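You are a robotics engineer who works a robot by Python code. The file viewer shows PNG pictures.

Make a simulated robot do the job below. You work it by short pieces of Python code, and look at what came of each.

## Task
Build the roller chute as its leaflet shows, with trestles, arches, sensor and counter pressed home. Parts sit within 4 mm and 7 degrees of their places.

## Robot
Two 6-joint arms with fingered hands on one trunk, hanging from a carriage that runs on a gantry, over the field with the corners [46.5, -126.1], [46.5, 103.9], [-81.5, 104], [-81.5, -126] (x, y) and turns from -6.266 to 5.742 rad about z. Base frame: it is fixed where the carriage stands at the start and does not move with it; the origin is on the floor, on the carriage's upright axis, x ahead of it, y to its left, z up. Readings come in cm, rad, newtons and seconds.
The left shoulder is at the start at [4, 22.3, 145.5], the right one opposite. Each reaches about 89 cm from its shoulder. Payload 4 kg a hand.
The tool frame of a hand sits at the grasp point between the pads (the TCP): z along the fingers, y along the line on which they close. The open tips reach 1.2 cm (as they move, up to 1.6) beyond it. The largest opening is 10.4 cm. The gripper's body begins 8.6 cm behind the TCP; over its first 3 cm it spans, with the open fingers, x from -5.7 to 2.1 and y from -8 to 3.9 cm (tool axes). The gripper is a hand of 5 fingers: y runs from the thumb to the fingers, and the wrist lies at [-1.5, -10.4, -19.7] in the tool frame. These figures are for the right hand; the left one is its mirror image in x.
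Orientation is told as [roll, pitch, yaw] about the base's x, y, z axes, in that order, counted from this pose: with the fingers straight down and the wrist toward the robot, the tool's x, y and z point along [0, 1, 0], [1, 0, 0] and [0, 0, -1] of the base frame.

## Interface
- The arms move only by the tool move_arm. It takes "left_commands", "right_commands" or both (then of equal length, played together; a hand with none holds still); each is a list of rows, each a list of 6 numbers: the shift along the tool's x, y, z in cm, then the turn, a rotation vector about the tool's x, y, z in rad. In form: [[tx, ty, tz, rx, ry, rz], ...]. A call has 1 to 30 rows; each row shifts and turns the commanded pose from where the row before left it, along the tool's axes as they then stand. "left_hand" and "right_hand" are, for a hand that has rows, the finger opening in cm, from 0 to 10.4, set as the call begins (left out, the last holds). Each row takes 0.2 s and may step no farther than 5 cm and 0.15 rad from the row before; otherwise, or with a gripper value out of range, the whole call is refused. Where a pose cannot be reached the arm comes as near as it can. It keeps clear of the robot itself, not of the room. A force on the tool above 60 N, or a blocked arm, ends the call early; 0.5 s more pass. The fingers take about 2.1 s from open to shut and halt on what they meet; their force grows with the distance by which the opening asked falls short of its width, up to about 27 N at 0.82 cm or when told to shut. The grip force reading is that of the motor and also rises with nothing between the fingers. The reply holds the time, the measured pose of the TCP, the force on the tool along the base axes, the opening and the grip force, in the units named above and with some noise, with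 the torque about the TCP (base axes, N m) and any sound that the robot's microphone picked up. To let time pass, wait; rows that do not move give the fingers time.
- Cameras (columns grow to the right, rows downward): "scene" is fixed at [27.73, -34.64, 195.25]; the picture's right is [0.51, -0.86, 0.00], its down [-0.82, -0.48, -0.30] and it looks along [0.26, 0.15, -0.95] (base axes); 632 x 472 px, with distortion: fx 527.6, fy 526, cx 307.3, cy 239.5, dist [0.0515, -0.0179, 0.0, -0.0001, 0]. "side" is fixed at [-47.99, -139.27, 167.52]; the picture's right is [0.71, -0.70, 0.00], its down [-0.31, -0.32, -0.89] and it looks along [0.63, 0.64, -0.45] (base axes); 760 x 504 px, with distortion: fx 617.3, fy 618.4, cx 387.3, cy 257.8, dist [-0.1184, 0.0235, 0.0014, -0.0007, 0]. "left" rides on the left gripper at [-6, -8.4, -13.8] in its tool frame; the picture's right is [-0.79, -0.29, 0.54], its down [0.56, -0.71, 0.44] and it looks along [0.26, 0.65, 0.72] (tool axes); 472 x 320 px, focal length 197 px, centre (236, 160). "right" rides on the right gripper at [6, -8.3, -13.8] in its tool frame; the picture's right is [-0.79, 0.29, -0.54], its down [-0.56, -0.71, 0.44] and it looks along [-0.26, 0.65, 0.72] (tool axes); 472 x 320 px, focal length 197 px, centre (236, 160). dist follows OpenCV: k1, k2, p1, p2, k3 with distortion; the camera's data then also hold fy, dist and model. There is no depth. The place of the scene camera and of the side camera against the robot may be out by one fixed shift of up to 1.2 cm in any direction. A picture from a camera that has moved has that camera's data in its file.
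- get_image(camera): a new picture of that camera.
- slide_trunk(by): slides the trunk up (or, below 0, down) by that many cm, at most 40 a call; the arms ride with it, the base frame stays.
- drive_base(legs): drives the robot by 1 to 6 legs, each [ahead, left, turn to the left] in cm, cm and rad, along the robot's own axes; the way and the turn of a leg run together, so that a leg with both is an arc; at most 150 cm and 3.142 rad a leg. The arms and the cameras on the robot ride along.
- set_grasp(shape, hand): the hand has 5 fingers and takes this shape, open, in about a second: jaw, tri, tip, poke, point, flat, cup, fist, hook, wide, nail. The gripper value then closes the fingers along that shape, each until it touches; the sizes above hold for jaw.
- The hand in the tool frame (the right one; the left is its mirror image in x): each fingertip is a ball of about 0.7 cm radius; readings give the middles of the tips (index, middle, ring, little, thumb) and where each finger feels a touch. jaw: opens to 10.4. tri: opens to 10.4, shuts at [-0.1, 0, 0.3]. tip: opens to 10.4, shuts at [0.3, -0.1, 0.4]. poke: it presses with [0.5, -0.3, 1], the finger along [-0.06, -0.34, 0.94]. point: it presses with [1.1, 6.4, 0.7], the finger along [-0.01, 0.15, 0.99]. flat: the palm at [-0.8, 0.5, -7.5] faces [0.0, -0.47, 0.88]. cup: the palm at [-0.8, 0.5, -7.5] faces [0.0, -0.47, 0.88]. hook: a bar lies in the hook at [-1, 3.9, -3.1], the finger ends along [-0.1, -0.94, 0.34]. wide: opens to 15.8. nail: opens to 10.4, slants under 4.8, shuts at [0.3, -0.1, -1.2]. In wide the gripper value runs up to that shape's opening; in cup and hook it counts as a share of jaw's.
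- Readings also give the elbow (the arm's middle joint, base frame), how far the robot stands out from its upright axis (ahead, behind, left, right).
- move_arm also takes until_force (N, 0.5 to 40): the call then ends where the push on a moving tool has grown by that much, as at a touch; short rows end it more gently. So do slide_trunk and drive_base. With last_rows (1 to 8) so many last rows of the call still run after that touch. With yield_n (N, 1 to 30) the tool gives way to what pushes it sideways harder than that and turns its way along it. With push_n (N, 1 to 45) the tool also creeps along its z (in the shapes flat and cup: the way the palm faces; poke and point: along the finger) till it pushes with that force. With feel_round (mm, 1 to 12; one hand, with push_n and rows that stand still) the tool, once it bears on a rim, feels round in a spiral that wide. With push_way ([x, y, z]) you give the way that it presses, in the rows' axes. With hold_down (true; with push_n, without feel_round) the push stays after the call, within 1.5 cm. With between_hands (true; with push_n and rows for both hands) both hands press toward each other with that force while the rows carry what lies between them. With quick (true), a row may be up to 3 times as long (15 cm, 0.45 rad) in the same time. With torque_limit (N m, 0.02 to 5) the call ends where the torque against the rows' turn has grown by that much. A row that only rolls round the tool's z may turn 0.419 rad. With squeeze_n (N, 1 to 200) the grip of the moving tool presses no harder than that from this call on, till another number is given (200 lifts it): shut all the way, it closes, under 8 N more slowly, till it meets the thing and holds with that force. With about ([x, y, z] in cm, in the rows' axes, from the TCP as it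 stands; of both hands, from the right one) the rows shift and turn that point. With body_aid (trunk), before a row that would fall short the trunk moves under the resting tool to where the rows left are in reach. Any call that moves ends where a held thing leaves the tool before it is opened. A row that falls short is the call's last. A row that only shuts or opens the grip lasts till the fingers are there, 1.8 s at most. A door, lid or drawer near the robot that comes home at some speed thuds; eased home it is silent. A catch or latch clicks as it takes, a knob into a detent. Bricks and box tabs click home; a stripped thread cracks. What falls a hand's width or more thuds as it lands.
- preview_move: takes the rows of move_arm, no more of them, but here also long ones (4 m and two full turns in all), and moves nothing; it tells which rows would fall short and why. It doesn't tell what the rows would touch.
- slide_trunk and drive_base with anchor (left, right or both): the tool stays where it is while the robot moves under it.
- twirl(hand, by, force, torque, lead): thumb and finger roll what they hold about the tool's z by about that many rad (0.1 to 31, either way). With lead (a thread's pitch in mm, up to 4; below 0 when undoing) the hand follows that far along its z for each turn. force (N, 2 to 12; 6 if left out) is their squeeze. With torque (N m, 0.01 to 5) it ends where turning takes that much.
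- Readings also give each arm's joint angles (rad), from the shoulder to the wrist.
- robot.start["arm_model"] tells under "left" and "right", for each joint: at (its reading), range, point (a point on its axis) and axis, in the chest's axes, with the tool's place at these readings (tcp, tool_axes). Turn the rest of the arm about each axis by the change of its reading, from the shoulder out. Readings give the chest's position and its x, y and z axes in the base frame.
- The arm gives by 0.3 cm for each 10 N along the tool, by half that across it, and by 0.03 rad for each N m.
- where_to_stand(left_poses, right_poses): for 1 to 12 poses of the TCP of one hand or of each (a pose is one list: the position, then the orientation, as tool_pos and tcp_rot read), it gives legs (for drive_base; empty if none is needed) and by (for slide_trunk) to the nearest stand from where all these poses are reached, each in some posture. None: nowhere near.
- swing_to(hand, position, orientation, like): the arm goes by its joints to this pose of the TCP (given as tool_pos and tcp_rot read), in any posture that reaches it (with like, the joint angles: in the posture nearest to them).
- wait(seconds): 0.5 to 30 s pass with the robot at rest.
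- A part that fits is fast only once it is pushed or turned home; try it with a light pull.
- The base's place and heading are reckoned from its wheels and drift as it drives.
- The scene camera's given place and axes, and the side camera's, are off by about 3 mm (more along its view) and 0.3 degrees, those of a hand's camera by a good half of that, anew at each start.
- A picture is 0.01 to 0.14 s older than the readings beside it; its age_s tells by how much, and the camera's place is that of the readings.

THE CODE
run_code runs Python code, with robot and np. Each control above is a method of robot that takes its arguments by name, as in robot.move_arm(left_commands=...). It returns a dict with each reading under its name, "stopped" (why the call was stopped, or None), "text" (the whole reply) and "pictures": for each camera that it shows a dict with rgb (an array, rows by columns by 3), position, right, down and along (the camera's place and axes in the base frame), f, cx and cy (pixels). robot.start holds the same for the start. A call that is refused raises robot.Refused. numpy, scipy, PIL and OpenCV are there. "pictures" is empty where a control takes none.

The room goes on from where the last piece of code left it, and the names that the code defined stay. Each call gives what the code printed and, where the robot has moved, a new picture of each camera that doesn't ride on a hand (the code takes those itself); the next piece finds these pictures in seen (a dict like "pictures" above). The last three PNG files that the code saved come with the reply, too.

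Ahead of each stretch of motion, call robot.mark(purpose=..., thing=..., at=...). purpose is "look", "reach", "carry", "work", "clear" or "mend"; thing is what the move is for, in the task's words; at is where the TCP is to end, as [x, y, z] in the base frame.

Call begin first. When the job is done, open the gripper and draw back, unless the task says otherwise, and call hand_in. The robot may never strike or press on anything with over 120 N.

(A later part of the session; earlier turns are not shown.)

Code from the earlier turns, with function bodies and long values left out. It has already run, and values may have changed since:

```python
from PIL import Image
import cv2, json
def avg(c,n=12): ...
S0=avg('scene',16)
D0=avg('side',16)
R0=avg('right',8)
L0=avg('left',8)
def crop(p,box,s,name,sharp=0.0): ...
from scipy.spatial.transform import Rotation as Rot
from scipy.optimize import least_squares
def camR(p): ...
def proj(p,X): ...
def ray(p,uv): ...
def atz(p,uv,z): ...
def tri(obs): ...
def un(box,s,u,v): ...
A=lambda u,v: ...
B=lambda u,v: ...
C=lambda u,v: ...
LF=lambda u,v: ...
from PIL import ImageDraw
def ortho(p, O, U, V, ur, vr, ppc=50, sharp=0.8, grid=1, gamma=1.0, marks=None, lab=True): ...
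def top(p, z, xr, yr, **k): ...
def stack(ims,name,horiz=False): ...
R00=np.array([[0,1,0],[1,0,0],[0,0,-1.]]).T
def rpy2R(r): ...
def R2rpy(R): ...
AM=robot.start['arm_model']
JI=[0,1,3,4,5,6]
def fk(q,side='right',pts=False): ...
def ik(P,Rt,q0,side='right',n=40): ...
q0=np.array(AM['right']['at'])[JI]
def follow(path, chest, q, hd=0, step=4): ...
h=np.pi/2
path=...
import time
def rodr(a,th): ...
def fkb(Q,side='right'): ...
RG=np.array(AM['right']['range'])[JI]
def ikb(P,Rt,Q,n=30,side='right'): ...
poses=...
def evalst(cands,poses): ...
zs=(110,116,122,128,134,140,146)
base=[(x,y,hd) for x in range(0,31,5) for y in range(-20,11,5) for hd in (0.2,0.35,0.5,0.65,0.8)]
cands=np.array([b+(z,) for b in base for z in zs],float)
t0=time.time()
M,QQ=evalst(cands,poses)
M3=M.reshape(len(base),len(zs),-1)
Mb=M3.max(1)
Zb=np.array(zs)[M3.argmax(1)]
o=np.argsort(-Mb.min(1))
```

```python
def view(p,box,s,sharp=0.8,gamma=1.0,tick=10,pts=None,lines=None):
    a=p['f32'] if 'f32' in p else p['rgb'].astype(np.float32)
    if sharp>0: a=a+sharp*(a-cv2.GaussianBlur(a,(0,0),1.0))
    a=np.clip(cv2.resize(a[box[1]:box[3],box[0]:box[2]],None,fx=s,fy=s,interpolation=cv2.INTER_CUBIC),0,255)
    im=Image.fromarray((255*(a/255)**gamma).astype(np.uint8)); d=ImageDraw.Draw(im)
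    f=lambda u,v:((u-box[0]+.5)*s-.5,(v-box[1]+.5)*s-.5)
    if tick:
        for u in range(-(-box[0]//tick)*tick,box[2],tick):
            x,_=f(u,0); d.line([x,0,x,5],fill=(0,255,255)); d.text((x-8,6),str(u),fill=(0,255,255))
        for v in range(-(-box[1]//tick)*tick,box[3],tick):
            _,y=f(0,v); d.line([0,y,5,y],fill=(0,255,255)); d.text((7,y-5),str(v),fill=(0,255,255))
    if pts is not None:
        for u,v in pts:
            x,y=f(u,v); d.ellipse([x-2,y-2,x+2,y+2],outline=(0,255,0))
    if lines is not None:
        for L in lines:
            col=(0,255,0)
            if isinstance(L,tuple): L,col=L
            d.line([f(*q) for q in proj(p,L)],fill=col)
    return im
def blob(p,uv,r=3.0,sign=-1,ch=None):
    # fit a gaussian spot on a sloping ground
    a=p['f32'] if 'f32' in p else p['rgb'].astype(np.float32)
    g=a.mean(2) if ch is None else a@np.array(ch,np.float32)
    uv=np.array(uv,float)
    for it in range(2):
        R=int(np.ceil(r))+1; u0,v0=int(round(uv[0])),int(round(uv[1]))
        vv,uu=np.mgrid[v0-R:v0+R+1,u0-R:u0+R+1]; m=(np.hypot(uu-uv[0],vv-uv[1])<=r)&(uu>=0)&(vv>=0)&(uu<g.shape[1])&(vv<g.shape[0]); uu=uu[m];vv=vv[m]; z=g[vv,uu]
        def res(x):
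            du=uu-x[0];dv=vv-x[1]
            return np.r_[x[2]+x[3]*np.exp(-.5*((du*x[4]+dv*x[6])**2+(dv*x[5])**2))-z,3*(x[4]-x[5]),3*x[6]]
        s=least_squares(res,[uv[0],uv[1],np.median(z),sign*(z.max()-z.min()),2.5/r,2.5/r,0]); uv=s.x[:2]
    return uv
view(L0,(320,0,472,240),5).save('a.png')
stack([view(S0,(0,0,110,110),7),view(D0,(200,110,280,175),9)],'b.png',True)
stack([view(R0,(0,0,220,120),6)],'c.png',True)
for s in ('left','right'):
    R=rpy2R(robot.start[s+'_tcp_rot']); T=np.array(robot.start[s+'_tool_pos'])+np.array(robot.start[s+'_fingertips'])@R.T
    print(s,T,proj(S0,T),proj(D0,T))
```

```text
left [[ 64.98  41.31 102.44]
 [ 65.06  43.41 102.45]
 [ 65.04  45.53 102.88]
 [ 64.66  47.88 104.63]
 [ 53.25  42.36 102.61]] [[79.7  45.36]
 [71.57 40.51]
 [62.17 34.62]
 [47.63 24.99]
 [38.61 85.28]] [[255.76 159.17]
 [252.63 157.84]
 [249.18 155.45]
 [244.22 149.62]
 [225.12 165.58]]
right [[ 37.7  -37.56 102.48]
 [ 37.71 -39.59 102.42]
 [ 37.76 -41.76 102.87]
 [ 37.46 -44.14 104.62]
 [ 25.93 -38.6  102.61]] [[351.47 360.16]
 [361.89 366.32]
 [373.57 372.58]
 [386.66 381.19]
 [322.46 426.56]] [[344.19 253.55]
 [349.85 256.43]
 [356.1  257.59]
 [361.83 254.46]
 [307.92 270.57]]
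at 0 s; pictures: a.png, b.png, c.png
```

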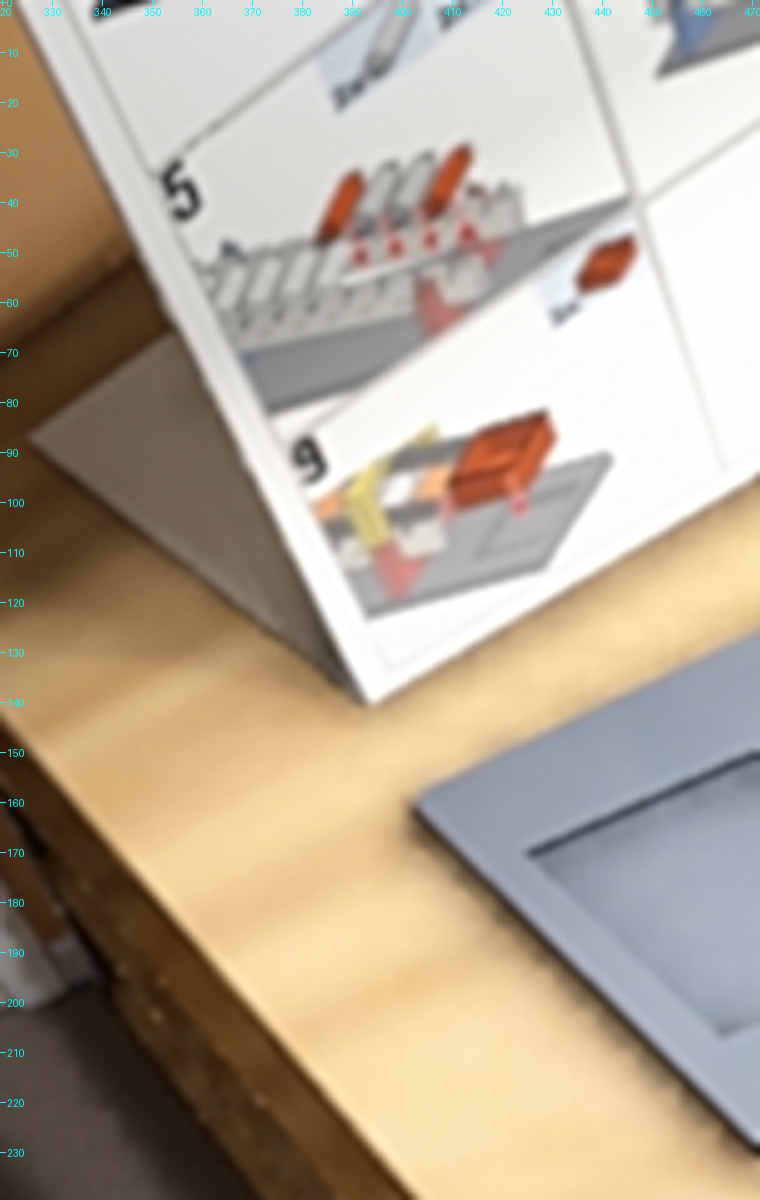

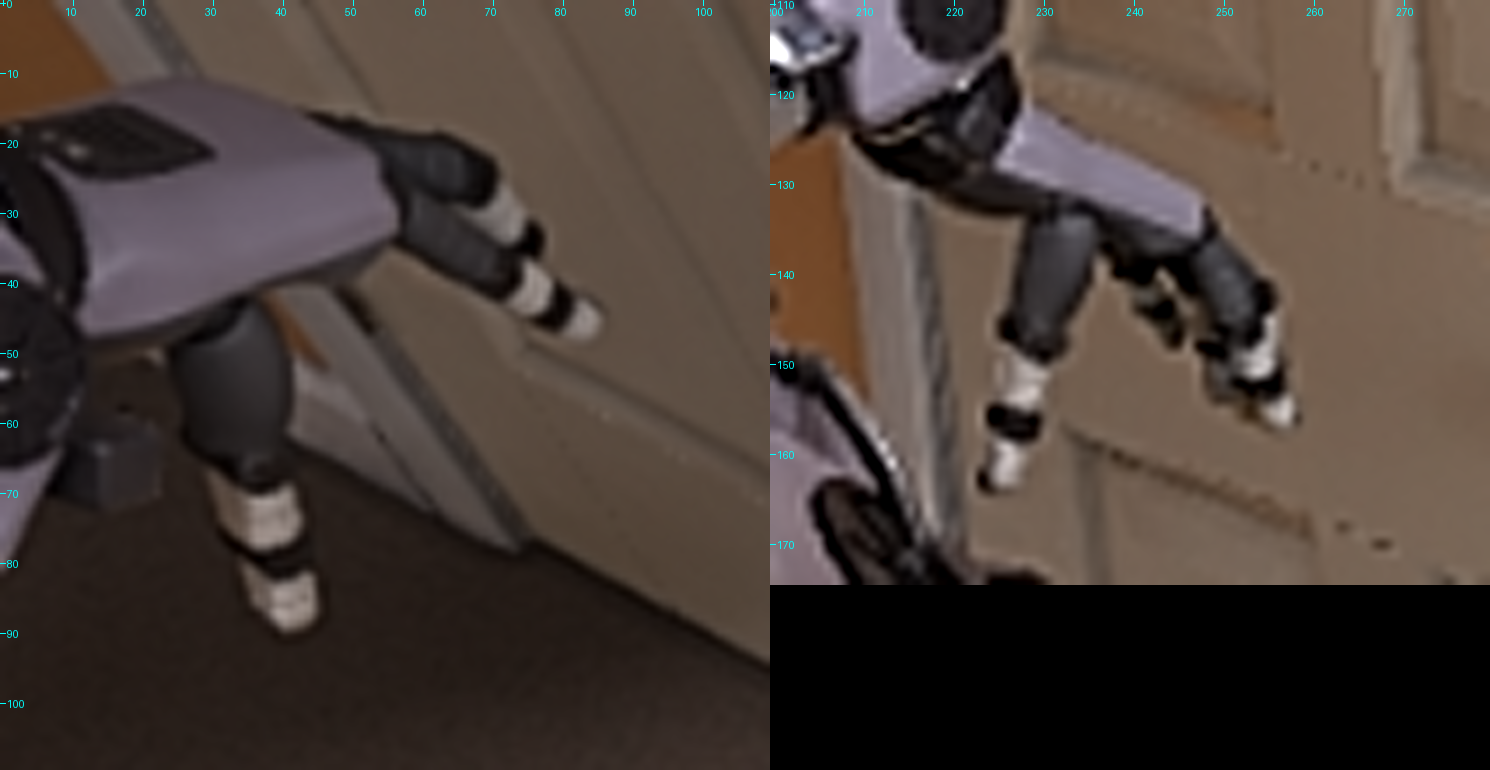

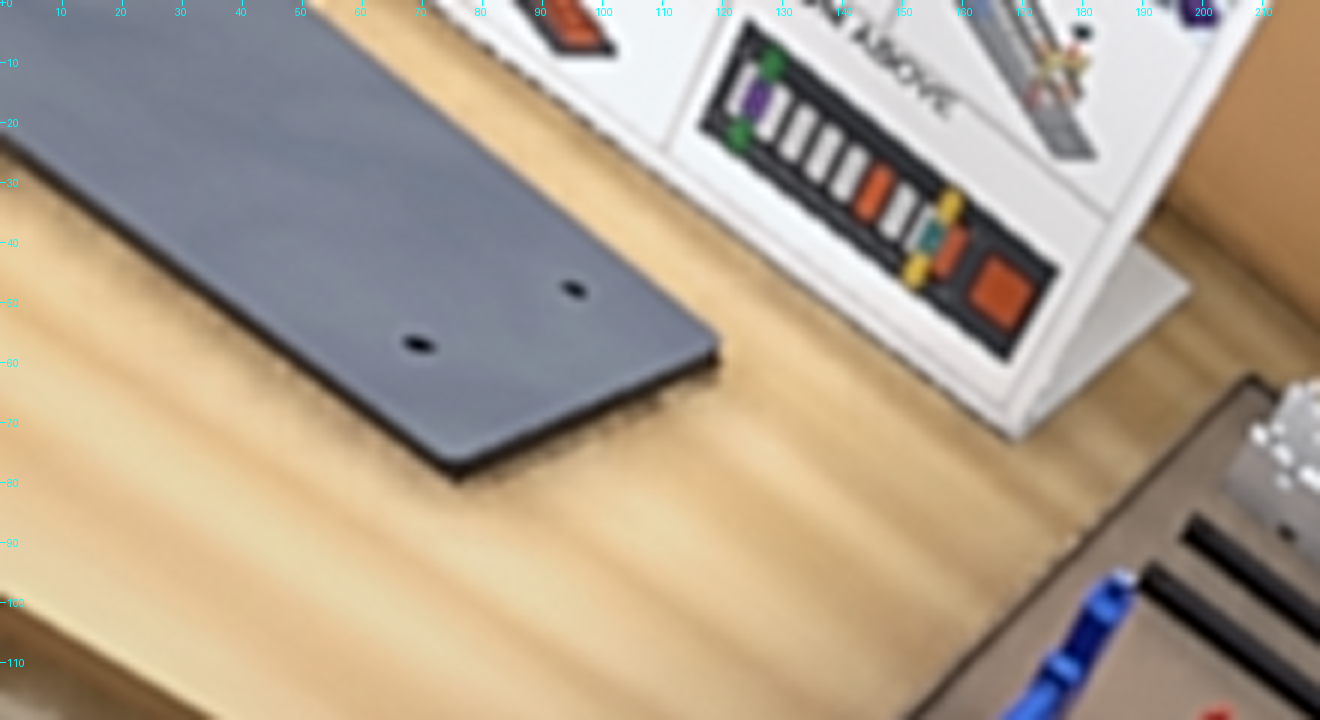

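```python
PIC={'S0':(S0,'scene',0),'D0':(D0,'side',0),'R0':(R0,'right',0),'L0':(L0,'left',0)}
OBS=[]  # (pic, point name, uv, sigma)
def ob(pic,name,uv,sg=0.5,bl=None,**k):
    uv=np.array(uv,float)
    if bl:
        u2=blob(PIC[pic][0],uv,bl,**k)
        if np.linalg.norm(u2-uv)>2: print('blob far',pic,name,uv,u2)
        else: uv=u2
    OBS[:]=[o for o in OBS if not(o[0]==pic and o[1]==name)]
    OBS.append((pic,name,uv,sg))
SC=lambda u,v: un((130,130),7,u,v); RB=lambda u,v: un((90,0),6,u,v); RC=lambda u,v: un((0,0),6,u,v); LA=lambda u,v: un((320,0),5,u,v)
for n,s_,d_,r_ in [('hRf',SC(527,320),C(402,735),None),('hRn',SC(416,458),C(293,772),None),('hBf',SC(1004,630),C(644,877),RC(574,289)),('hBn',SC(895,776),C(533,918),RC(418,344)),
   ('y1',A(517,862),B(435,377),RB(846,1017)),('y2',A(537,824),B(465,362),RB(861,979)),('g1',A(656,686),B(612,314),None),('g2',A(698,701),B(647,325),None),
   ('te',A(695,875),B(615,463),RB(973,1069)),('p1',A(614,1030),B(495,531),RB(922,1223)),('p2',A(633,996),B(520,515),RB(936,1189))]:
    ob('S0',n,s_,0.2,3); ob('D0',n,d_,0.3,2.2)
    if r_ is not None: ob('R0',n,r_,0.25,2.8)
for n,l in [('lTL',[('S0',LF(120,43)),('D0',C(608,75))]),('lTR',[('S0',LF(1237,592)),('D0',C(1236,268))]),('lBR',[('S0',LF(962,1262)),('D0',C(993,922)),('R0',RC(1016,440))]),
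  ('lBL',[('S0',LF(46,778)),('L0',LA(372,707))]),('lfootR',[('S0',LF(1194,875)),('D0',C(1283,791)),('R0',RC(1192,288))]),
  ('pkFL',[('S0',SC(269,155)),('L0',LA(526,853)),('D0',C(277,664))]),('plFL',[('S0',SC(300,80)),('L0',LA(411,801)),('D0',C(312,644))]),
  ('plFR',[('S0',SC(1145,628)),('R0',RC(724,343)),('D0',C(745,892))]),('plNR',[('S0',SC(938,906)),('R0',RC(455,463)),('D0',C(532,970))]),
  ('fa1',[('S0',LF(656,953)),('R0',RC(746,18))]),('fa2',[('S0',LF(976,1113)),('R0',RC(1060,270)),('D0',C(1019,767))]),('fa3',[('S0',LF(944,1203)),('R0',RC(1008,364)),('D0',C(980,860))]),('fa4',[('S0',LF(630,1037)),('R0',RC(697,126))]),
  ('bin9',[('S0',LF(282,711)),('L0',LA(607,265))])]:
    for pic,uv in l: ob(pic,n,uv,0.6)
def corr(p,dp,dr):
    q={k:v for k,v in p.items()}; R=camR(p); R2=Rot.from_rotvec(dr).as_matrix()@R
    q['position']=np.array(p['position'])+dp@R; q['right'],q['down'],q['along']=R2; return q
def se2(p,e):
    q=dict(p); Rz=Rot.from_euler('z',e[2]).as_matrix(); c=np.array([55,-10,0.])
    q['position']=Rz@(np.array(p['position'])-c)+c+[e[0],e[1],0]
    for k in('right','down','along'): q[k]=Rz@np.array(p[k])
    return q
CAL={}; PT={}; EPSIG={}
def calcam(name,cal=None):
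    cal=CAL if cal is None else cal
    p,kind,ep=PIC[name]; z=np.zeros(6)
    x=cal.get(kind,z); q=corr(p,x[:3],x[3:])
    if kind in('scene','side'): q['position']=q['position']+cal.get('shift',z[:3])
    else:
        x=cal.get('pic'+name,z); q=corr(q,x[:3],x[3:]); q=se2(q,cal.get('ep%d'%ep,z[:3]))
    return q
EXTRA=[]
def BA(verbose=True):
    names=sorted({o[1] for o in OBS}); pics=sorted({o[0] for o in OBS})
    blocks={'shift':np.array([.6]*3),'scene':np.array([.25,.25,.45,.005,.005,.005]),'side':np.array([.25,.25,.45,.005,.005,.005]),
      'right':np.array([.15,.15,.2,.004,.004,.003]),'left':np.array([.15,.15,.2,.004,.004,.003])}
    for n in pics:
        if PIC[n][1] in('left','right'):
            blocks['pic'+n]=np.array([.03]*3+[.0007]*3)
            if PIC[n][2]!=REFEP: blocks['ep%d'%PIC[n][2]]=np.array([1,1,.02])
    for n in names:
        if n not in PT:
            l=[(calcam(o[0]),o[2]) for o in OBS if o[1]==n]
            PT[n]=tri(l)[0] if len(l)>1 else atz(l[0][0],l[0][1],83)
    keys=list(blocks); sg=np.concatenate([blocks[k] for k in keys]); nb=len(sg)
    x0=np.r_[np.concatenate([CAL.get(k,0*blocks[k]) for k in keys])/sg,np.concatenate([PT[n] for n in names])]
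    idx={n:i for i,n in enumerate(names)}
    grp={pc:([idx[o[1]] for o in OBS if o[0]==pc],np.array([o[2] for o in OBS if o[0]==pc]),np.array([o[3] for o in OBS if o[0]==pc])) for pc in pics}
    def unpack(x):
        v=x[:nb]*sg; cal={};t=0
        for k in keys: cal[k]=v[t:t+len(blocks[k])]; t+=len(blocks[k])
        return cal,x[nb:].reshape(-1,3)
    def res(x):
        cal,X=unpack(x); r=[x[:nb]]
        for pc in pics:
            i,uv,s=grp[pc]; r.append(((proj(calcam(pc,cal),X[i])-uv)/s[:,None]).ravel())
        pt=dict(zip(names,X))
        for f in EXTRA: r.append(np.atleast_1d(f(pt,cal)))
        return np.concatenate(r)
    s=least_squares(res,x0,loss='soft_l1',f_scale=2.0,max_nfev=15)
    cal,X=unpack(s.x); CAL.clear(); CAL.update(cal); PT.update(dict(zip(names,X)))
    cov=np.linalg.pinv(s.jac.T@s.jac); sd=np.sqrt(np.diag(cov))[nb:].reshape(-1,3)
    if verbose:
        for k in keys:
            if not k.startswith('pic'): print(k,np.round(cal[k],4).tolist())
        for n in names: print(n,PT[n],'sd',sd[idx[n]],' '.join('%s(%.1f,%.1f)'%(o[0],*(proj(calcam(o[0]),PT[n])[0]-o[2])) for o in OBS if o[1]==n))
    return s.cost
REFEP=0
EXTRA.append(lambda pt,cal:[(pt[n][2]-pt['hBn'][2])/0.02 for n in('hRf','hRn','hBf')]+[(pt[n][2]-pt['y1'][2])/0.02 for n in('y2','g1','g2')]+[(pt[n][2]-pt['hBn'][2])/0.1 for n in('pkFL','plFL','plFR','plNR')])
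BA()
```

```text
shift [-0.0886, 0.1608, -0.3314]
scene [-0.042, 0.0006, 0.1623, -0.0003, 0.002, -0.0011]
side [0.0064, 0.0154, -0.0314, 0.0009, -0.0002, 0.0]
right [0.1153, -0.0464, -0.0281, -0.0014, -0.0033, -0.0008]
left [0.0129, -0.0117, -0.0174, -0.0002, -0.0004, 0.0001]
bin9 [71.16 12.42 87.76] sd [0.26 0.25 0.3 ] S0(1.0,-0.5) L0(0.1,0.4)
fa1 [70.21 -4.39 86.32] sd [0.32 0.27 0.4 ] S0(0.2,-0.6) R0(-0.4,0.7)
fa2 [ 70.23 -18.08  86.92] sd [0.27 0.24 0.34] S0(0.0,-0.0) R0(0.6,-0.6) D0(-0.1,0.6)
fa3 [ 67.74 -18.3   83.5 ] sd [0.27 0.24 0.34] S0(-0.2,0.2) R0(0.6,-0.5) D0(0.1,0.3)
fa4 [68.15 -4.34 82.51] sd [0.32 0.28 0.43] S0(0.3,-0.6) R0(-0.5,0.6)
g1 [ 57.26 -45.13  86.73] sd [0.2  0.23 0.25] S0(-0.0,0.1) D0(0.3,-0.1)
g2 [ 57.55 -46.89  86.73] sd [0.2  0.24 0.25] S0(-0.0,0.1) D0(0.2,-0.1)
hBf [57.8  -7.51 82.36] sd [0.21 0.21 0.29] S0(0.2,0.4) D0(0.0,0.1) R0(-0.1,-1.6)
hBn [51.83 -7.16 82.36] sd [0.2  0.21 0.29] S0(0.4,0.5) D0(0.1,0.0) R0(-0.2,-1.4)
hRf [59.15 11.81 82.37] sd [0.22 0.23 0.29] S0(0.1,0.1) D0(-0.0,0.1)
hRn [53.22 12.22 82.36] sd [0.21 0.23 0.29] S0(0.0,0.1) D0(0.0,-0.0)
lBL [66.85 22.3  80.02] sd [0.27 0.23 0.41] S0(0.9,-0.2) L0(-0.1,0.4)
lBR [ 66.82 -19.86  81.36] sd [0.27 0.24 0.35] S0(0.4,0.1) D0(-0.3,0.4) R0(0.3,-0.8)
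lTL [ 80.79  21.43 108.02] sd [0.43 0.43 0.53] S0(0.6,-0.2) D0(-0.3,-1.0)
lTR [ 81.45 -19.81 107.83] sd [0.33 0.27 0.41] S0(1.0,-0.1) D0(-0.3,-0.9)
lfootR [ 85.82 -19.62  81.09] sd [0.34 0.26 0.39] S0(0.0,-0.3) D0(0.2,0.5) R0(0.3,-0.4)
p1 [ 44.54 -50.29  83.62] sd [0.2  0.24 0.26] S0(-0.1,-0.2) D0(-0.1,0.0) R0(0.7,0.4)
p2 [ 46.13 -50.26  83.7 ] sd [0.2  0.24 0.26] S0(-0.2,-0.2) D0(-0.0,0.1) R0(0.9,0.3)
pkFL [60.19 23.34 82.13] sd [0.22 0.23 0.31] S0(-1.5,-2.2) L0(0.6,-1.1) D0(-0.2,-0.1)
plFL [62.99 24.19 82.06] sd [0.24 0.23 0.32] S0(-2.0,-2.2) L0(0.7,-1.2) D0(0.1,-0.1)
plFR [ 60.12 -11.39  82.32] sd [0.25 0.23 0.3 ] S0(0.1,0.5) R0(0.4,-1.3) D0(-0.1,-0.2)
plNR [ 48.79 -10.76  82.41] sd [0.23 0.23 0.3 ] S0(0.8,1.1) R0(-0.1,-1.2) D0(-0.3,0.0)
te [ 51.8  -50.27  83.7 ] sd [0.2  0.24 0.27] S0(-0.2,-0.1) D0(0.0,0.2) R0(1.1,0.2)
y1 [ 47.89 -43.45  86.73] sd [0.19 0.23 0.25] S0(-0.2,-0.0) D0(-0.1,-0.1) R0(1.4,0.1)
y2 [ 49.68 -43.46  86.72] sd [0.19 0.23 0.25] S0(-0.1,-0.0) D0(-0.2,-0.1) R0(1.4,0.1)
at 0 s; pictures: none, as the robot has not moved
```

```python
import inspect
_ls=least_squares
def gn(res,x0,iters=8,fs=2.0):
    x=x0.copy()
    for it in range(iters):
        r=res(x); J=np.empty((len(r),len(x)))
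        for i in range(len(x)):
            d=x.copy(); d[i]+=1e-4; J[:,i]=(res(d)-r)/1e-4
        w=(1+(r/fs)**2)**-0.25
        Jw=J*w[:,None]; dx=-np.linalg.solve(Jw.T@Jw+1e-6*np.eye(len(x)),Jw.T@(r*w)); x+=dx
        if np.abs(dx).max()<2e-3: break
    class S: pass
    s=S(); s.x=x; s.jac=Jw; s.cost=float(np.sum((res(x)*w)**2)); s.n=len(r)-len(x); return s
def BA(verbose=True,only=None):
    names=sorted({o[1] for o in OBS}); pics=sorted({o[0] for o in OBS})
    blocks={'shift':np.array([.6]*3),'scene':np.array([.25,.25,.45,.005,.005,.005]),'side':np.array([.25,.25,.45,.005,.005,.005]),
      'right':np.array([.15,.15,.2,.004,.004,.003]),'left':np.array([.15,.15,.2,.004,.004,.003])}
    for n in pics:
        if PIC[n][1] in('left','right'):
            blocks['pic'+n]=np.array([.03]*3+[.0007]*3)
            if PIC[n][2]!=REFEP: blocks['ep%d'%PIC[n][2]]=np.array([1,1,.02])
    for n in names:
        if n not in PT:
            l=[(calcam(o[0]),o[2]) for o in OBS if o[1]==n]
            PT[n]=tri(l)[0] if len(l)>1 else atz(l[0][0],l[0][1],83)
    keys=list(blocks); sg=np.concatenate([blocks[k] for k in keys]); nb=len(sg)
    x0=np.r_[np.concatenate([CAL.get(k,0*blocks[k]) for k in keys])/sg,np.concatenate([PT[n] for n in names])]
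    idx={n:i for i,n in enumerate(names)}
    grp={pc:([idx[o[1]] for o in OBS if o[0]==pc],np.array([o[2] for o in OBS if o[0]==pc]),np.array([o[3] for o in OBS if o[0]==pc])) for pc in pics}
    def unpack(x):
        v=x[:nb]*sg; cal={};t=0
        for k in keys: cal[k]=v[t:t+len(blocks[k])]; t+=len(blocks[k])
        return cal,x[nb:].reshape(-1,3)
    def res(x):
        cal,X=unpack(x); r=[x[:nb]]
        for pc in pics:
            i,uv,s=grp[pc]; r.append(((proj(calcam(pc,cal),X[i])-uv)/s[:,None]).ravel())
        pt=dict(zip(names,X))
        for f in EXTRA: r.append(np.atleast_1d(f(pt,cal)))
        return np.concatenate(r)
    s=gn(res,x0)
    cal,X=unpack(s.x); CAL.clear(); CAL.update(cal); PT.update(dict(zip(names,X)))
    cov=np.linalg.pinv(s.jac.T@s.jac); sdd=np.sqrt(np.diag(cov)); sd=sdd[nb:].reshape(-1,3)
    if verbose:
        sc,_=unpack(sdd)
        for k in keys:
            if not k.startswith('pic'): print(k,np.round(cal[k],4).tolist(),'sd',np.round(sc[k],4).tolist())
        for n in names:
            if only is None or n in only: print(n,PT[n],'sd',sd[idx[n]],' '.join('%s(%.1f,%.1f)'%(o[0],*(proj(calcam(o[0]),PT[n])[0]-o[2])) for o in OBS if o[1]==n))
    print('cost',round(s.cost,1),'dof',s.n)
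BA()
```

```text
shift [-0.0346, 0.2194, -0.4025] sd [0.3769, 0.3879, 0.3725]
scene [-0.0514, -0.0428, 0.285, -0.0013, 0.003, -0.0015] sd [0.2315, 0.2367, 0.3391, 0.0032, 0.0031, 0.0022]
side [0.0019, 0.0231, -0.1611, 0.0035, -0.0004, 0.0016] sd [0.2331, 0.2366, 0.4036, 0.0022, 0.0021, 0.0029]
right [0.0409, -0.0282, -0.0023, -0.0014, -0.0002, -0.0011] sd [0.1358, 0.1381, 0.1854, 0.0032, 0.0031, 0.0021]
left [0.0123, 0.0266, -0.0172, 0.0004, -0.0004, -0.0003] sd [0.1453, 0.1354, 0.1919, 0.0038, 0.0038, 0.0029]
bin9 [70.97 12.66 88.01] sd [0.24 0.23 0.25] S0(0.0,-0.0) L0(0.0,0.0)
fa1 [70.14 -4.26 86.43] sd [0.28 0.23 0.35] S0(0.1,0.0) R0(-0.1,-0.0)
fa2 [ 70.59 -17.73  86.3 ] sd [0.26 0.22 0.31] S0(-0.0,-0.1) R0(0.1,0.0) D0(-0.1,0.0)
fa3 [ 68.14 -17.91  82.76] sd [0.26 0.22 0.32] S0(-0.2,-0.0) R0(0.1,0.2) D0(0.1,-0.2)
fa4 [68.1  -4.18 82.6 ] sd [0.28 0.24 0.38] S0(0.2,0.0) R0(-0.1,-0.0)
g1 [ 57.59 -44.92  85.95] sd [0.19 0.22 0.22] S0(-0.1,0.0) D0(0.3,0.0)
g2 [ 57.88 -46.69  85.95] sd [0.19 0.22 0.22] S0(-0.1,0.0) D0(0.2,0.0)
hBf [58.26 -6.94 81.34] sd [0.19 0.18 0.25] S0(0.0,0.0) D0(0.0,0.1) R0(-0.0,-0.0)
hBn [52.25 -6.53 81.34] sd [0.18 0.18 0.25] S0(-0.0,-0.0) D0(-0.0,0.0) R0(0.0,0.0)
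hRf [59.59 12.48 81.34] sd [0.2  0.2  0.25] S0(0.0,-0.0) D0(-0.1,0.1)
hRn [53.61 12.89 81.34] sd [0.19 0.2  0.25] S0(0.0,0.0) D0(-0.0,-0.0)
lBL [66.65 22.46 80.48] sd [0.24 0.22 0.34] S0(-0.0,0.1) L0(-0.0,-0.0)
lBR [ 67.24 -19.49  80.56] sd [0.26 0.22 0.33] S0(0.3,-0.0) D0(-0.2,0.1) R0(-0.2,-0.1)
lTL [ 81.72  22.63 106.55] sd [0.37 0.34 0.41] S0(0.1,-0.0) D0(-0.2,0.0)
lTR [ 82.12 -19.27 106.7 ] sd [0.3  0.23 0.34] S0(0.1,-0.0) D0(-0.1,0.0)
lfootR [ 86.17 -19.3   80.48] sd [0.32 0.24 0.36] S0(-0.1,-0.0) D0(0.0,-0.1) R0(0.0,0.1)
p1 [ 44.75 -50.16  83.  ] sd [0.19 0.22 0.23] S0(0.1,0.0) D0(-0.1,-0.2) R0(-0.2,0.0)
p2 [ 46.35 -50.12  83.05] sd [0.19 0.22 0.23] S0(0.1,0.1) D0(-0.0,-0.0) R0(-0.1,-0.1)
pkFL [60.23 23.29 81.36] sd [0.21 0.21 0.26] S0(0.1,0.1) L0(-0.1,0.1) D0(0.2,0.0)
plFL [63.08 24.16 81.31] sd [0.22 0.21 0.27] S0(-0.4,-0.1) L0(0.1,-0.1) D0(0.4,-0.1)
plFR [ 60.61 -10.85  81.32] sd [0.22 0.2  0.27] S0(-0.1,0.1) R0(0.2,-0.1) D0(-0.1,-0.2)
plNR [ 49.28 -10.09  81.33] sd [0.2  0.19 0.27] S0(0.4,0.1) R0(-0.1,-0.3) D0(-0.3,0.1)
te [ 52.06 -50.11  83.02] sd [0.19 0.22 0.24] S0(-0.0,-0.0) D0(-0.0,0.1) R0(0.1,-0.0)
y1 [ 48.17 -43.26  85.95] sd [0.18 0.21 0.22] S0(-0.0,-0.0) D0(-0.1,0.0) R0(0.1,0.0)
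y2 [ 49.98 -43.27  85.95] sd [0.18 0.21 0.22] S0(-0.0,-0.1) D0(-0.2,0.0) R0(0.1,0.1)
cost 11.8 dof 65
at 0 s; pictures: none, as the robot has not moved
```

```python
py=-0.069
poses=[([49,-28.2,84],h),([49,-28.2,94],h),([49,-33.2,83],h),([55.2,-6.7,84.5],h+py),([55.2,-6.7,99],h+py),([56.6,12.7,82.8],h+py),([56.6,12.7,97],h+py),([79,-40.8,83],0),([79,-40.8,95],0),([64.6,-41,81.5],0),([59,2.8,87],[-.1,0,py]),([53,3.2,87],[-.1,0,py]),([53,3.2,95],[-.1,0,py]),([56.7,14,87],h+py),([57,20.3,84],h+py),
 ([45.5,-50.1,82.5],h),([45.5,-50.1,92],h),([57.7,-45.8,85],0.16),([52.5,-57,82.5],0),([56.3,-36.8,81.3],h),([44.7,-56.5,81.3],0),([59.8,-56.5,81.3],-.2),([85.7,-47.6,81.2],-.55)]
zs=(131,136,141,145.5)
base=[(x,y,hd) for x in (0,3,6,9,12,15) for y in (-9,-6,-3,0,3,6) for hd in (0.5,0.6,0.7,0.8)]
cands=np.array([b+(z,) for b in base for z in zs],float)
M,QQ=evalst(cands,poses)
M3=M.reshape(len(base),len(zs),-1); Mb=M3.max(1); Zb=np.array(zs)[M3.argmax(1)]
o=np.argsort(-Mb[:,:18].min(1))
for i in o[:6]: print(base[i],round(Mb[i,:18].min(),2),Mb[i],'\n    ',Zb[i])
print()
o=np.argsort(-M[:,:18].min(1))
for i in o[:8]: print(cands[i],round(M[i,:18].min(),2),M[i])
i=o[0]
for k in range(len(poses)): print(poses[k],QQ[k,i])
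```

```text
(3, 6, 0.5) 0.15 [ 0.78  0.35  0.7   0.85  0.58  0.45  0.45  0.22  0.75  0.29  0.31  0.21  0.15  0.42  0.32  0.3   0.34  0.2   0.33  0.77  0.36  0.21 -0.42] 
     [145.5 145.5 145.5 145.5 145.5 131.  145.5 131.  131.  141.  145.5 145.5 145.5 136.  145.5 131.  141.  145.5 136.  131.  141.  136.  131. ]
(0, 3, 0.6) 0.11 [ 0.73  0.2   0.7   0.92  0.62  0.55  0.55  0.11  0.7   0.24  0.38  0.28  0.25  0.52  0.39  0.23  0.23  0.11  0.21  0.6   0.24  0.12 -0.45] 
     [145.5 145.5 145.5 145.5 145.5 131.  145.5 131.  131.  141.  145.5 145.5 145.5 136.  145.5 136.  145.5 145.5 136.  131.  141.  136.  131. ]
(0, 0, 0.5) 0.09 [ 0.91  0.62  0.8   0.73  0.58  0.37  0.35  0.19  0.72  0.45  0.24  0.15  0.09  0.34  0.25  0.58  0.58  0.22  0.27  0.8   0.13  0.25 -0.42] 
     [145.5 145.5 145.5 145.5 145.5 145.5 145.5 131.  131.  131.  145.5 145.5 145.5 145.5 141.  136.  145.5 145.5 145.5 131.  145.5 141.  131. ]
(0, -3, 0.6) 0.08 [ 0.75  0.37  0.77  0.81  0.63  0.41  0.41  0.51  0.77  0.35  0.28  0.19  0.13  0.39  0.3   0.46  0.24  0.08  0.1   0.82  0.1   0.16 -0.32] 
     [145.5 145.5 145.5 141.  145.5 145.5 141.  131.  131.  136.  145.5 145.5 145.5 145.5 141.  141.  145.5 145.5 145.5 136.  141.  145.5 131. ]
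(3, 3, 0.5) 0.08 [ 0.78  0.4   0.83  0.8   0.58  0.39  0.38  0.44  0.82  0.33  0.25  0.16  0.08  0.36  0.27  0.49  0.49  0.14  0.2   0.77  0.22  0.23 -0.35] 
     [145.5 145.5 145.5 145.5 145.5 145.5 145.5 131.  131.  136.  145.5 145.5 145.5 145.5 145.5 136.  145.5 145.5 141.  131.  145.5 141.  131. ]
(6, 6, 0.5) 0.08 [ 0.66  0.08  0.72  0.87  0.48  0.41  0.41  0.57  0.64  0.23  0.26  0.16  0.08  0.38  0.28  0.37  0.37  0.09  0.18  0.73  0.3   0.24 -0.29] 
     [145.5 145.5 145.5 145.5 145.5 145.5 145.5 131.  136.  141.  145.5 145.5 145.5 145.5 145.5 136.  145.5 145.5 136.  136.  141.  141.  131. ]

[  3.   -6.    0.6 145.5] -0.11 [ 0.67  0.28  0.66  0.7   0.55  0.34  0.3  -0.11  0.6   0.27  0.2   0.1   0.01  0.31  0.24  0.52 -0.06  0.06 -0.02  0.59  0.05  0.05 -0.53]
[  6.    0.    0.5 145.5] -0.14 [ 0.68  0.28  0.69  0.71  0.49  0.31  0.26 -0.14  0.61  0.26  0.16  0.06 -0.12  0.27  0.2   0.15  0.23  0.07  0.13  0.45  0.14  0.14 -0.53]
[  3.   -3.    0.6 145.5] -0.14 [ 0.64  0.2   0.64  0.77  0.53  0.38  0.36 -0.14  0.56  0.22  0.24  0.14  0.06  0.35  0.28  0.24  0.05  0.01  0.17  0.43  0.04  0.07 -0.58]
[  3.    0.    0.5 141. ] -0.14 [ 0.66 -0.14  0.66  0.74  0.48  0.33  0.3  -0.11  0.65  0.35  0.18  0.06 -0.06  0.3   0.21  0.44 -0.14  0.07 -0.04  0.59  0.04  0.17 -0.53]
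[  0.   -6.    0.5 141. ] -0.15 [ 0.86  0.59  0.83  0.63  0.4   0.27  0.23 -0.15  0.56  0.47  0.14  0.03 -0.14  0.24 -0.09  0.7  -0.15  0.28  0.02  0.64 -0.09  0.25 -0.57]
[  9.    3.    0.5 145.5] -0.15 [ 0.55 -0.15  0.58  0.78  0.39  0.32  0.28 -0.09  0.54  0.18  0.16  0.05 -0.15  0.28  0.19 -0.02  0.18 -0.04 -0.09  0.48  0.29  0.17 -0.48]
[  6.   -3.    0.6 145.5] -0.15 [ 0.54 -0.12  0.53  0.75  0.44  0.34  0.31 -0.03  0.52  0.19  0.19  0.08 -0.03  0.31  0.24  0.43 -0.15 -0.02  0.07  0.63  0.09 -0.01 -0.46]
[  3.   -9.    0.6 145.5] -0.17 [ 0.72  0.41  0.68  0.63  0.56  0.3   0.25 -0.07  0.64  0.32  0.16  0.06 -0.07  0.27 -0.03  0.59 -0.17  0.14 -0.04  0.7  -0.13  0.08 -0.5 ]
([49, -28.2, 84], 1.5707963267948966) [-0.48  0.81  1.59  1.53 -0.84 -1.38]
([49, -28.2, 94], 1.5707963267948966) [-0.87  1.4   1.91  1.97 -0.38 -1.29]
([49, -33.2, 83], 1.5707963267948966) [-0.5   0.87  1.45  1.72 -0.84 -1.58]
([55.2, -6.7, 84.5], 1.5017963267948966) [ 0.    0.29  1.49  0.85 -1.14 -1.07]
([55.2, -6.7, 99], 1.5017963267948966) [-0.05  0.46  1.96  0.9  -1.37 -0.7 ]
([56.6, 12.7, 82.8], 1.5017963267948966) [ 0.41 -0.07  0.95  0.52 -0.99 -1.09]
([56.6, 12.7, 97], 1.5017963267948966) [ 0.33 -0.1   1.51  0.4  -1.42 -0.86]
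([79, -40.8, 83], 0) [ 0.62  0.64  0.14  0.95 -0.32 -0.46]
([79, -40.8, 95], 0) [ 0.1   0.84  1.06  0.67 -0.7   0.33]
([64.6, -41, 81.5], 0) [-0.26  0.65  1.11  0.34 -0.37  0.64]
([59, 2.8, 87], [-0.1, 0, -0.069]) [ 0.17 -0.2   1.18 -0.8  -0.99  0.95]
([53, 3.2, 87], [-0.1, 0, -0.069]) [ 0.03 -0.31  1.31 -0.91 -0.99  0.95]
([53, 3.2, 95], [-0.1, 0, -0.069]) [ 0.02 -0.39  1.58 -0.88 -1.16  0.73]
([56.7, 14, 87], 1.5017963267948966) [ 0.39 -0.09  1.12  0.45 -1.11 -1.  ]
([57, 20.3, 84], 1.5017963267948966) [ 0.64 -0.16  0.59  0.46 -0.83 -1.08]
([45.5, -50.1, 82.5], 1.5707963267948966) [-0.48  0.96  0.87  2.17 -1.1  -2.21]
([45.5, -50.1, 92], 1.5707963267948966) [-1.07  1.39  1.21  2.86 -0.88 -2.39]
([57.7, -45.8, 85], 0.16) [-0.66  0.83  1.33  0.28 -0.16  0.87]
([52.5, -57, 82.5], 0) [-0.7   0.8   1.04  0.35  0.08  0.9 ]
([56.3, -36.8, 81.3], 1.5707963267948966) [-0.1   0.8   0.94  1.69 -1.12 -1.84]
([44.7, -56.5, 81.3], 0) [-0.92  0.92  1.31  2.09  0.15 -0.67]
([59.8, -56.5, 81.3], -0.2) [-0.4   0.78  0.9   0.67 -0.15  0.6 ]
([85.7, -47.6, 81.2], -0.55) [ 0.64  0.58  0.03  0.08 -0.26  0.77]
at 0 s; pictures: none, as the robot has not moved
```

```python
cS,cD,cR=calcam('S0'),calcam('D0'),calcam('R0')
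for n,l in [('blue p1',[(cS,A(147,738)),(cD,B(133,207)),(cR,RB(410,745))]),('blue p2',[(cS,A(260,547)),(cD,B(285,142)),(cR,RB(580,578))]),('red p1',[(cS,A(253,808)),(cD,B(208,287))]),('red p2',[(cS,A(362,617)),(cD,B(362,218))]),
   ('r1 pinL',[(cS,A(467,181)),(cD,B(585,98))]),('r1 pinR',[(cS,A(1002,461)),(cD,B(993,279))]),('tray c1',[(cS,A(38,795)),(cD,B(32,380)),(cR,RB(178,920))]),
   ('handle',[(cD,np.array([284,138.])),(calcam('L0'),np.array([150,100.]))]),('handle root',[(cD,np.array([307,141.])),(calcam('L0'),np.array([178,72.]))])]:
    print(n,*tri(l))
print('table back right',atz(cS,[600,237],80.2),atz(cD,[578,303],80.2),'back left',atz(calcam('L0'),[284,102],80.2),'other table',atz(cD,[42,205],80),atz(cD,[80,365],0),'wall foot',atz(cD,[190,275],0),atz(cS,[72,78],0),atz(cS,[590,360],0))
ims=[ortho(cD,[0,-28.9,0],[1,0,0],[0,0,1],(42,56),(79,91),ppc=55),ortho(cD,[0,-33.9,0],[1,0,0],[0,0,1],(42,56),(79,91),ppc=55)]
stack(ims,'a.png',True)
stack([top(cS,88.9,(42,56),(-31,-25.5),ppc=70,gamma=.8),top(cS,86.2,(42,56),(-31,-25.5),ppc=70,gamma=.8),top(cS,86.9,(42,56),(-36,-30.5),ppc=70,gamma=.8),top(cS,84.2,(42,56),(-36,-30.5),ppc=70,gamma=.8)],'b.png',True)
```

```text
blue p1 [ 44.47 -27.85  89.67] [[-0.6, -0.7], [-0.4, -0.0], [1.4, 0.9]]
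blue p2 [ 53.57 -28.06  89.8 ] [[0.0, -0.4], [-0.1, -0.3], [0.0, 0.8]]
red p1 [ 44.41 -32.99  87.72] [[-0.0, 0.0], [0.0, -0.0]]
red p2 [ 53.59 -33.07  87.67] [[0.2, -0.1], [-0.2, 0.0]]
r1 pinL [ 74.24 -27.6   84.53] [[0.4, -0.2], [-0.3, 0.1]]
r1 pinR [ 74.17 -53.31  84.58] [[-0.3, 0.1], [0.2, -0.1]]
tray c1 [ 41.17 -24.56  80.75] [[-0.7, 0.3], [0.4, 0.0], [0.4, -0.1]]
handle [ 84.35  51.12 103.89] [[0.2, -2.3], [4.4, 3.4]]
handle root [ 91.03  45.7  102.09] [[0.2, -1.4], [2.2, 2.1]]
table back right [ 92.04 -72.18  80.2 ] [ 91.43 -72.83  80.2 ] back left [90.46 31.48 80.2 ] other table [  8.5  112.79  80.  ] [  7.91 118.18   0.  ] wall foot [ 88.26 161.19   0.  ] [ 91.43 118.9    0.  ] [  91.82 -112.37    0.  ]
at 0 s; pictures: a.png, b.png
```

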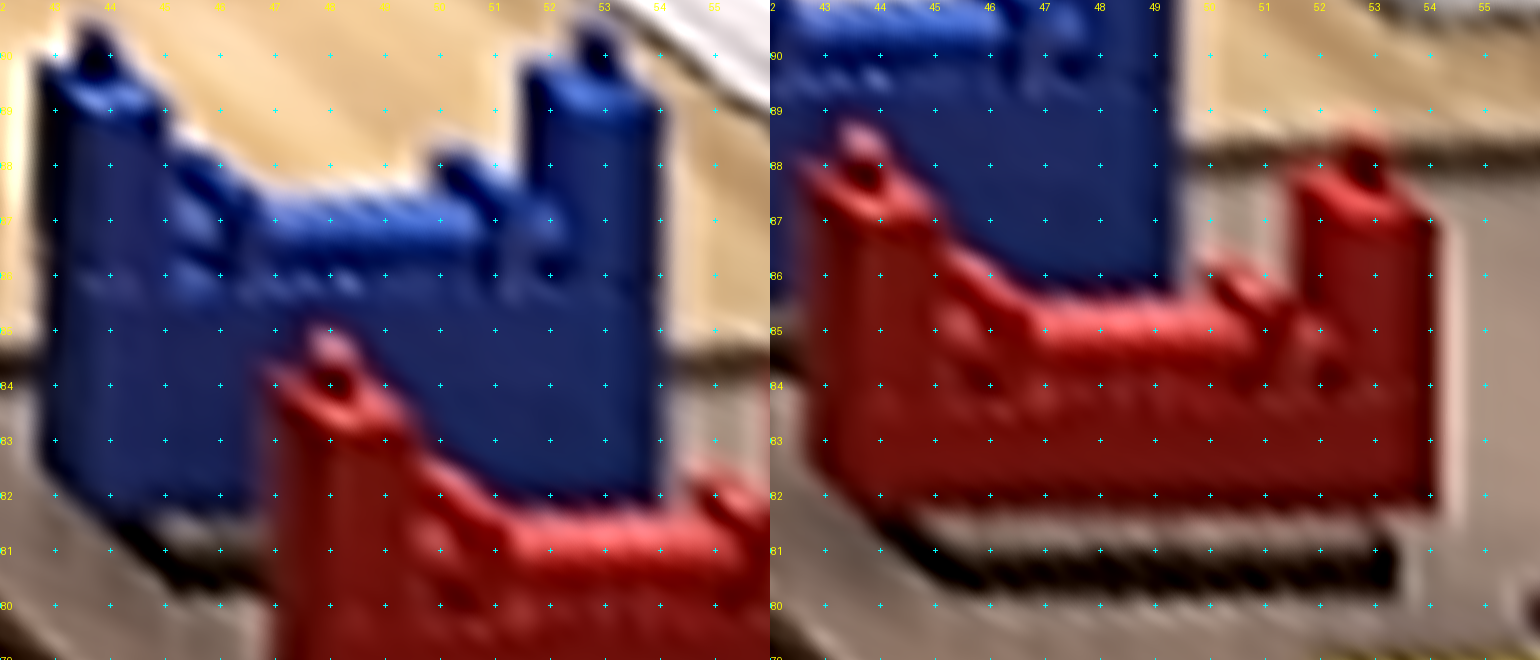

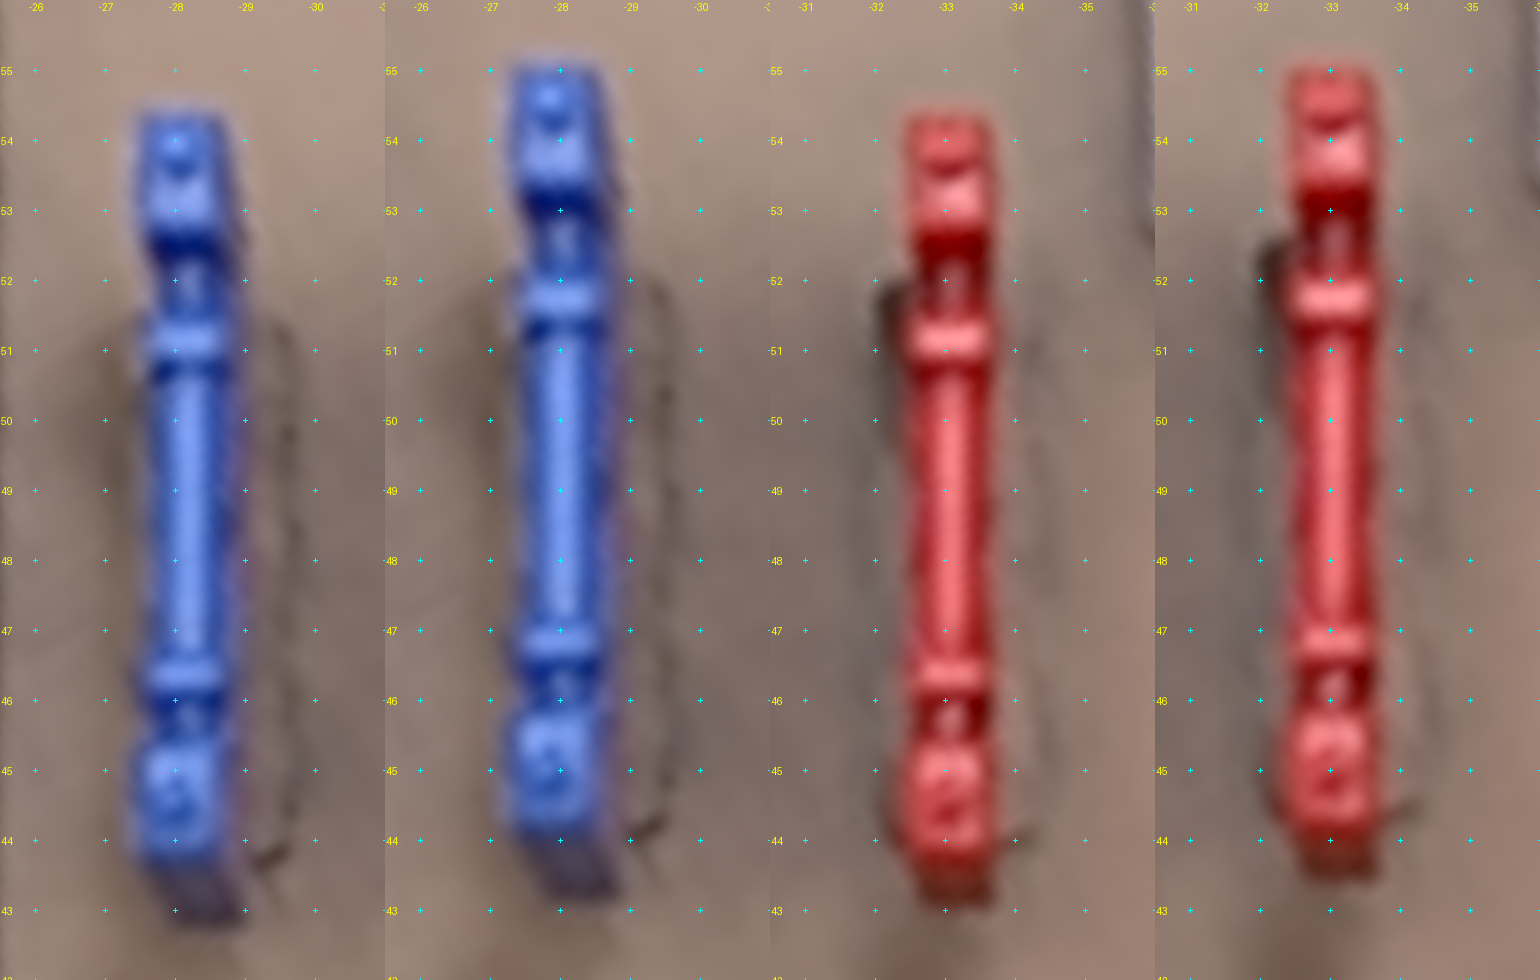

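```python
r=robot.get_image(camera='right'); print([k for k in r.keys()])
z=[robot.get_image(camera='right') for i in range(10)]
print(np.std([q['pictures']['right']['position'] for q in z],0)*10, np.std([q['pictures']['right']['along'] for q in z],0)*1000)
if 'right_tool_pos' in r: print(np.std([q['right_tool_pos'] for q in z],0)*10)
qs=np.array(AM['right']['at'])[JI]
def show(path,st,q,z=145.5):
    o=follow(path,np.array([st[0],st[1],z],float),q,st[2])
    for (qq,w,mw,el),pp in zip(o,path): print(np.array(pp[0]),np.array(pp[1]),qq,'err',round(w,2),'q5min',round(mw,2),'elb',el)
    return o[-1][0]
for st in [(5,0,.7),(4,-2,.7),(6,0,.62)]:
    print(st)
    show([([49,-28.1,93],[0,0,h]),([49,-28.1,84.4],[0,0,h]),([55.2,-6.7,89],[0,0,h+py]),([55.2,-6.7,84],[0,0,h+py]),([55.2,-6.7,93],[0,0,h+py]),([49,-33,91],[0,0,h]),([49,-33,83],[0,0,h]),([56.6,12.7,94],[0,0,h+py]),([56.6,12.7,82.8],[0,0,h+py]),([53,3,94],[-.1,0,py]),([53,3,87],[-.1,0,py])],st,qs)
```

```text
['stopped', 'text', 'taken', 'pictures']
[0. 0. 0.] [0. 0. 0.]
(5, 0, 0.7)
[ 49.  -28.1  93. ] [0.   0.   1.57] [-1.15  1.24  1.56 -0.22  0.5   0.69] err 10.57 q5min 0.07 elb [ 36.65 -45.11 138.25]
[ 49.  -28.1  84.4] [0.   0.   1.57] [-0.73  0.85  1.16 -0.9   0.79  0.95] err 0.0 q5min 0.6 elb [ 29.23 -42.56 126.57]
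[55.2 -6.7 89. ] [0.  0.  1.5] [-0.31  0.73  1.4  -1.67  0.84  1.82] err 0.0 q5min 0.73 elb [ 33.31 -35.17 120.07]
[55.2 -6.7 84. ] [0.  0.  1.5] [-0.24  0.61  1.21 -1.68  0.84  1.64] err 0.0 q5min 0.84 elb [ 32.32 -31.98 117.41]
[55.2 -6.7 93. ] [0.  0.  1.5] [-0.36  0.83  1.53 -1.64  0.82  1.94] err 0.0 q5min 0.82 elb [ 34.72 -37.48 122.84]
[ 49 -33  91] [0.   0.   1.57] [-1.15  1.16  1.4  -0.22  0.64  0.6 ] err 1.62 q5min 0.54 elb [ 34.24 -45.87 137.21]
[ 49 -33  83] [0.   0.   1.57] [-0.68  0.83  0.96 -0.83  0.92  0.8 ] err 0.0 q5min 0.76 elb [ 29.25 -41.82 125.52]
[56.6 12.7 94. ] [0.  0.  1.5] [ 0.11  0.38  1.44 -2.25  1.15  2.17] err 0.0 q5min 0.73 elb [ 35.45 -20.   113.98]
[56.6 12.7 82.8] [0.  0.  1.5] [ 0.16  0.27  1.   -2.17  0.9   1.83] err 0.0 q5min 0.9 elb [ 34.65 -16.25 113.24]
[53  3 94] [-0.1   0.   -0.07] [-0.36  0.26  2.21 -2.86  1.16  3.  ] err 24.52 q5min 0.81 elb [ 21.18 -26.93 113.3 ]
[53  3 87] [-0.1   0.   -0.07] [-0.36  0.19  2.01 -2.86  0.95  3.  ] err 24.2 q5min 0.95 elb [ 19.73 -25.44 112.85]
(4, -2, 0.7)
[ 49.  -28.1  93. ] [0.   0.   1.57] [-1.15  1.37  1.67  0.13  0.42  0.43] err 5.23 q5min 0.08 elb [ 39.27 -45.53 139.93]
[ 49.  -28.1  84.4] [0.   0.   1.57] [-1.15  1.49  1.88  1.03  0.34 -0.43] err 35.52 q5min 0.34 elb [ 42.55 -43.54 141.62]
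[55.2 -6.7 89. ] [0.  0.  1.5] [-1.15  2.41  1.94  2.04  0.7  -0.54] err 23.57 q5min 0.69 elb [ 55.07 -18.04 153.2 ]
[55.2 -6.7 84. ] [0.  0.  1.5] [-1.15  2.46  1.9   2.06  0.8  -0.54] err 31.88 q5min 0.75 elb [ 55.02 -16.68 153.57]
[55.2 -6.7 93. ] [0.  0.  1.5] [-1.15  2.37  1.99  2.04  0.61 -0.55] err 26.95 q5min 0.61 elb [ 55.06 -19.56 152.76]
[ 49 -33  91] [0.   0.   1.57] [-1.11  1.15  1.41 -0.33  0.63  0.71] err 15.44 q5min 0.29 elb [ 33.11 -47.74 136.58]
[ 49 -33  83] [0.   0.   1.57] [-0.65  0.82  0.98 -0.89  0.9   0.86] err 0.0 q5min 0.75 elb [ 28.7  -43.34 125.02]
[56.6 12.7 94. ] [0.  0.  1.5] [ 0.17  0.34  1.38 -2.29  1.16  2.16] err 0.0 q5min 0.76 elb [ 35.17 -19.74 113.97]
[56.6 12.7 82.8] [0.  0.  1.5] [ 0.22  0.24  0.93 -2.19  0.89  1.81] err 0.0 q5min 0.89 elb [ 34.75 -16.16 113.63]
[53  3 94] [-0.1   0.   -0.07] [-0.31  0.2   2.18 -2.86  1.17  3.  ] err 24.62 q5min 0.82 elb [ 20.2  -26.57 112.48]
[53  3 87] [-0.1   0.   -0.07] [-0.31  0.16  1.98 -2.86  0.95  3.  ] err 24.33 q5min 0.95 elb [ 19.12 -25.39 112.2 ]
(6, 0, 0.62)
[ 49.  -28.1  93. ] [0.   0.   1.57] [-1.15  1.27  1.59 -0.33  0.49  0.76] err 2.94 q5min 0.02 elb [ 34.89 -47.22 138.63]
[ 49.  -28.1  84.4] [0.   0.   1.57] [-0.63  0.83  1.16 -1.07  0.84  1.04] err 0.0 q5min 0.68 elb [ 27.9  -43.08 125.04]
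[55.2 -6.7 89. ] [0.  0.  1.5] [-0.22  0.64  1.4  -1.8   0.95  1.83] err 0.0 q5min 0.81 elb [ 31.74 -34.35 117.94]
[55.2 -6.7 84. ] [0.  0.  1.5] [-0.16  0.55  1.21 -1.8   0.92  1.65] err 0.0 q5min 0.92 elb [ 31.17 -31.36 115.97]
[55.2 -6.7 93. ] [0.  0.  1.5] [-0.25  0.73  1.53 -1.78  0.96  1.95] err 0.0 q5min 0.94 elb [ 32.76 -36.56 119.96]
[ 49 -33  91] [0.   0.   1.57] [-1.02  1.13  1.37 -0.51  0.69  0.81] err 0.0 q5min 0.65 elb [ 31.5  -47.51 135.34]
[ 49 -33  83] [0.   0.   1.57] [-0.6   0.82  0.98 -0.98  0.94  0.87] err 0.0 q5min 0.8 elb [ 28.17 -42.54 124.42]
[56.6 12.7 94. ] [0.  0.  1.5] [ 0.15  0.27  1.42 -2.34  1.21  2.12] err 0.0 q5min 0.82 elb [ 34.07 -18.6  113.17]
[56.6 12.7 82.8] [0.  0.  1.5] [ 0.2   0.19  0.98 -2.25  0.93  1.8 ] err 0.0 q5min 0.93 elb [ 33.98 -15.58 113.02]
[53  3 94] [-0.1   0.   -0.07] [-0.35  0.11  2.22 -2.86  1.15  3.  ] err 23.59 q5min 0.85 elb [ 17.34 -24.05 112.3 ]
[53  3 87] [-0.1   0.   -0.07] [-0.34  0.09  2.01 -2.86  0.93  3.  ] err 23.22 q5min 0.93 elb [ 17.01 -23.18 112.15]
at 0 s; pictures: none, as the robot has not moved
```

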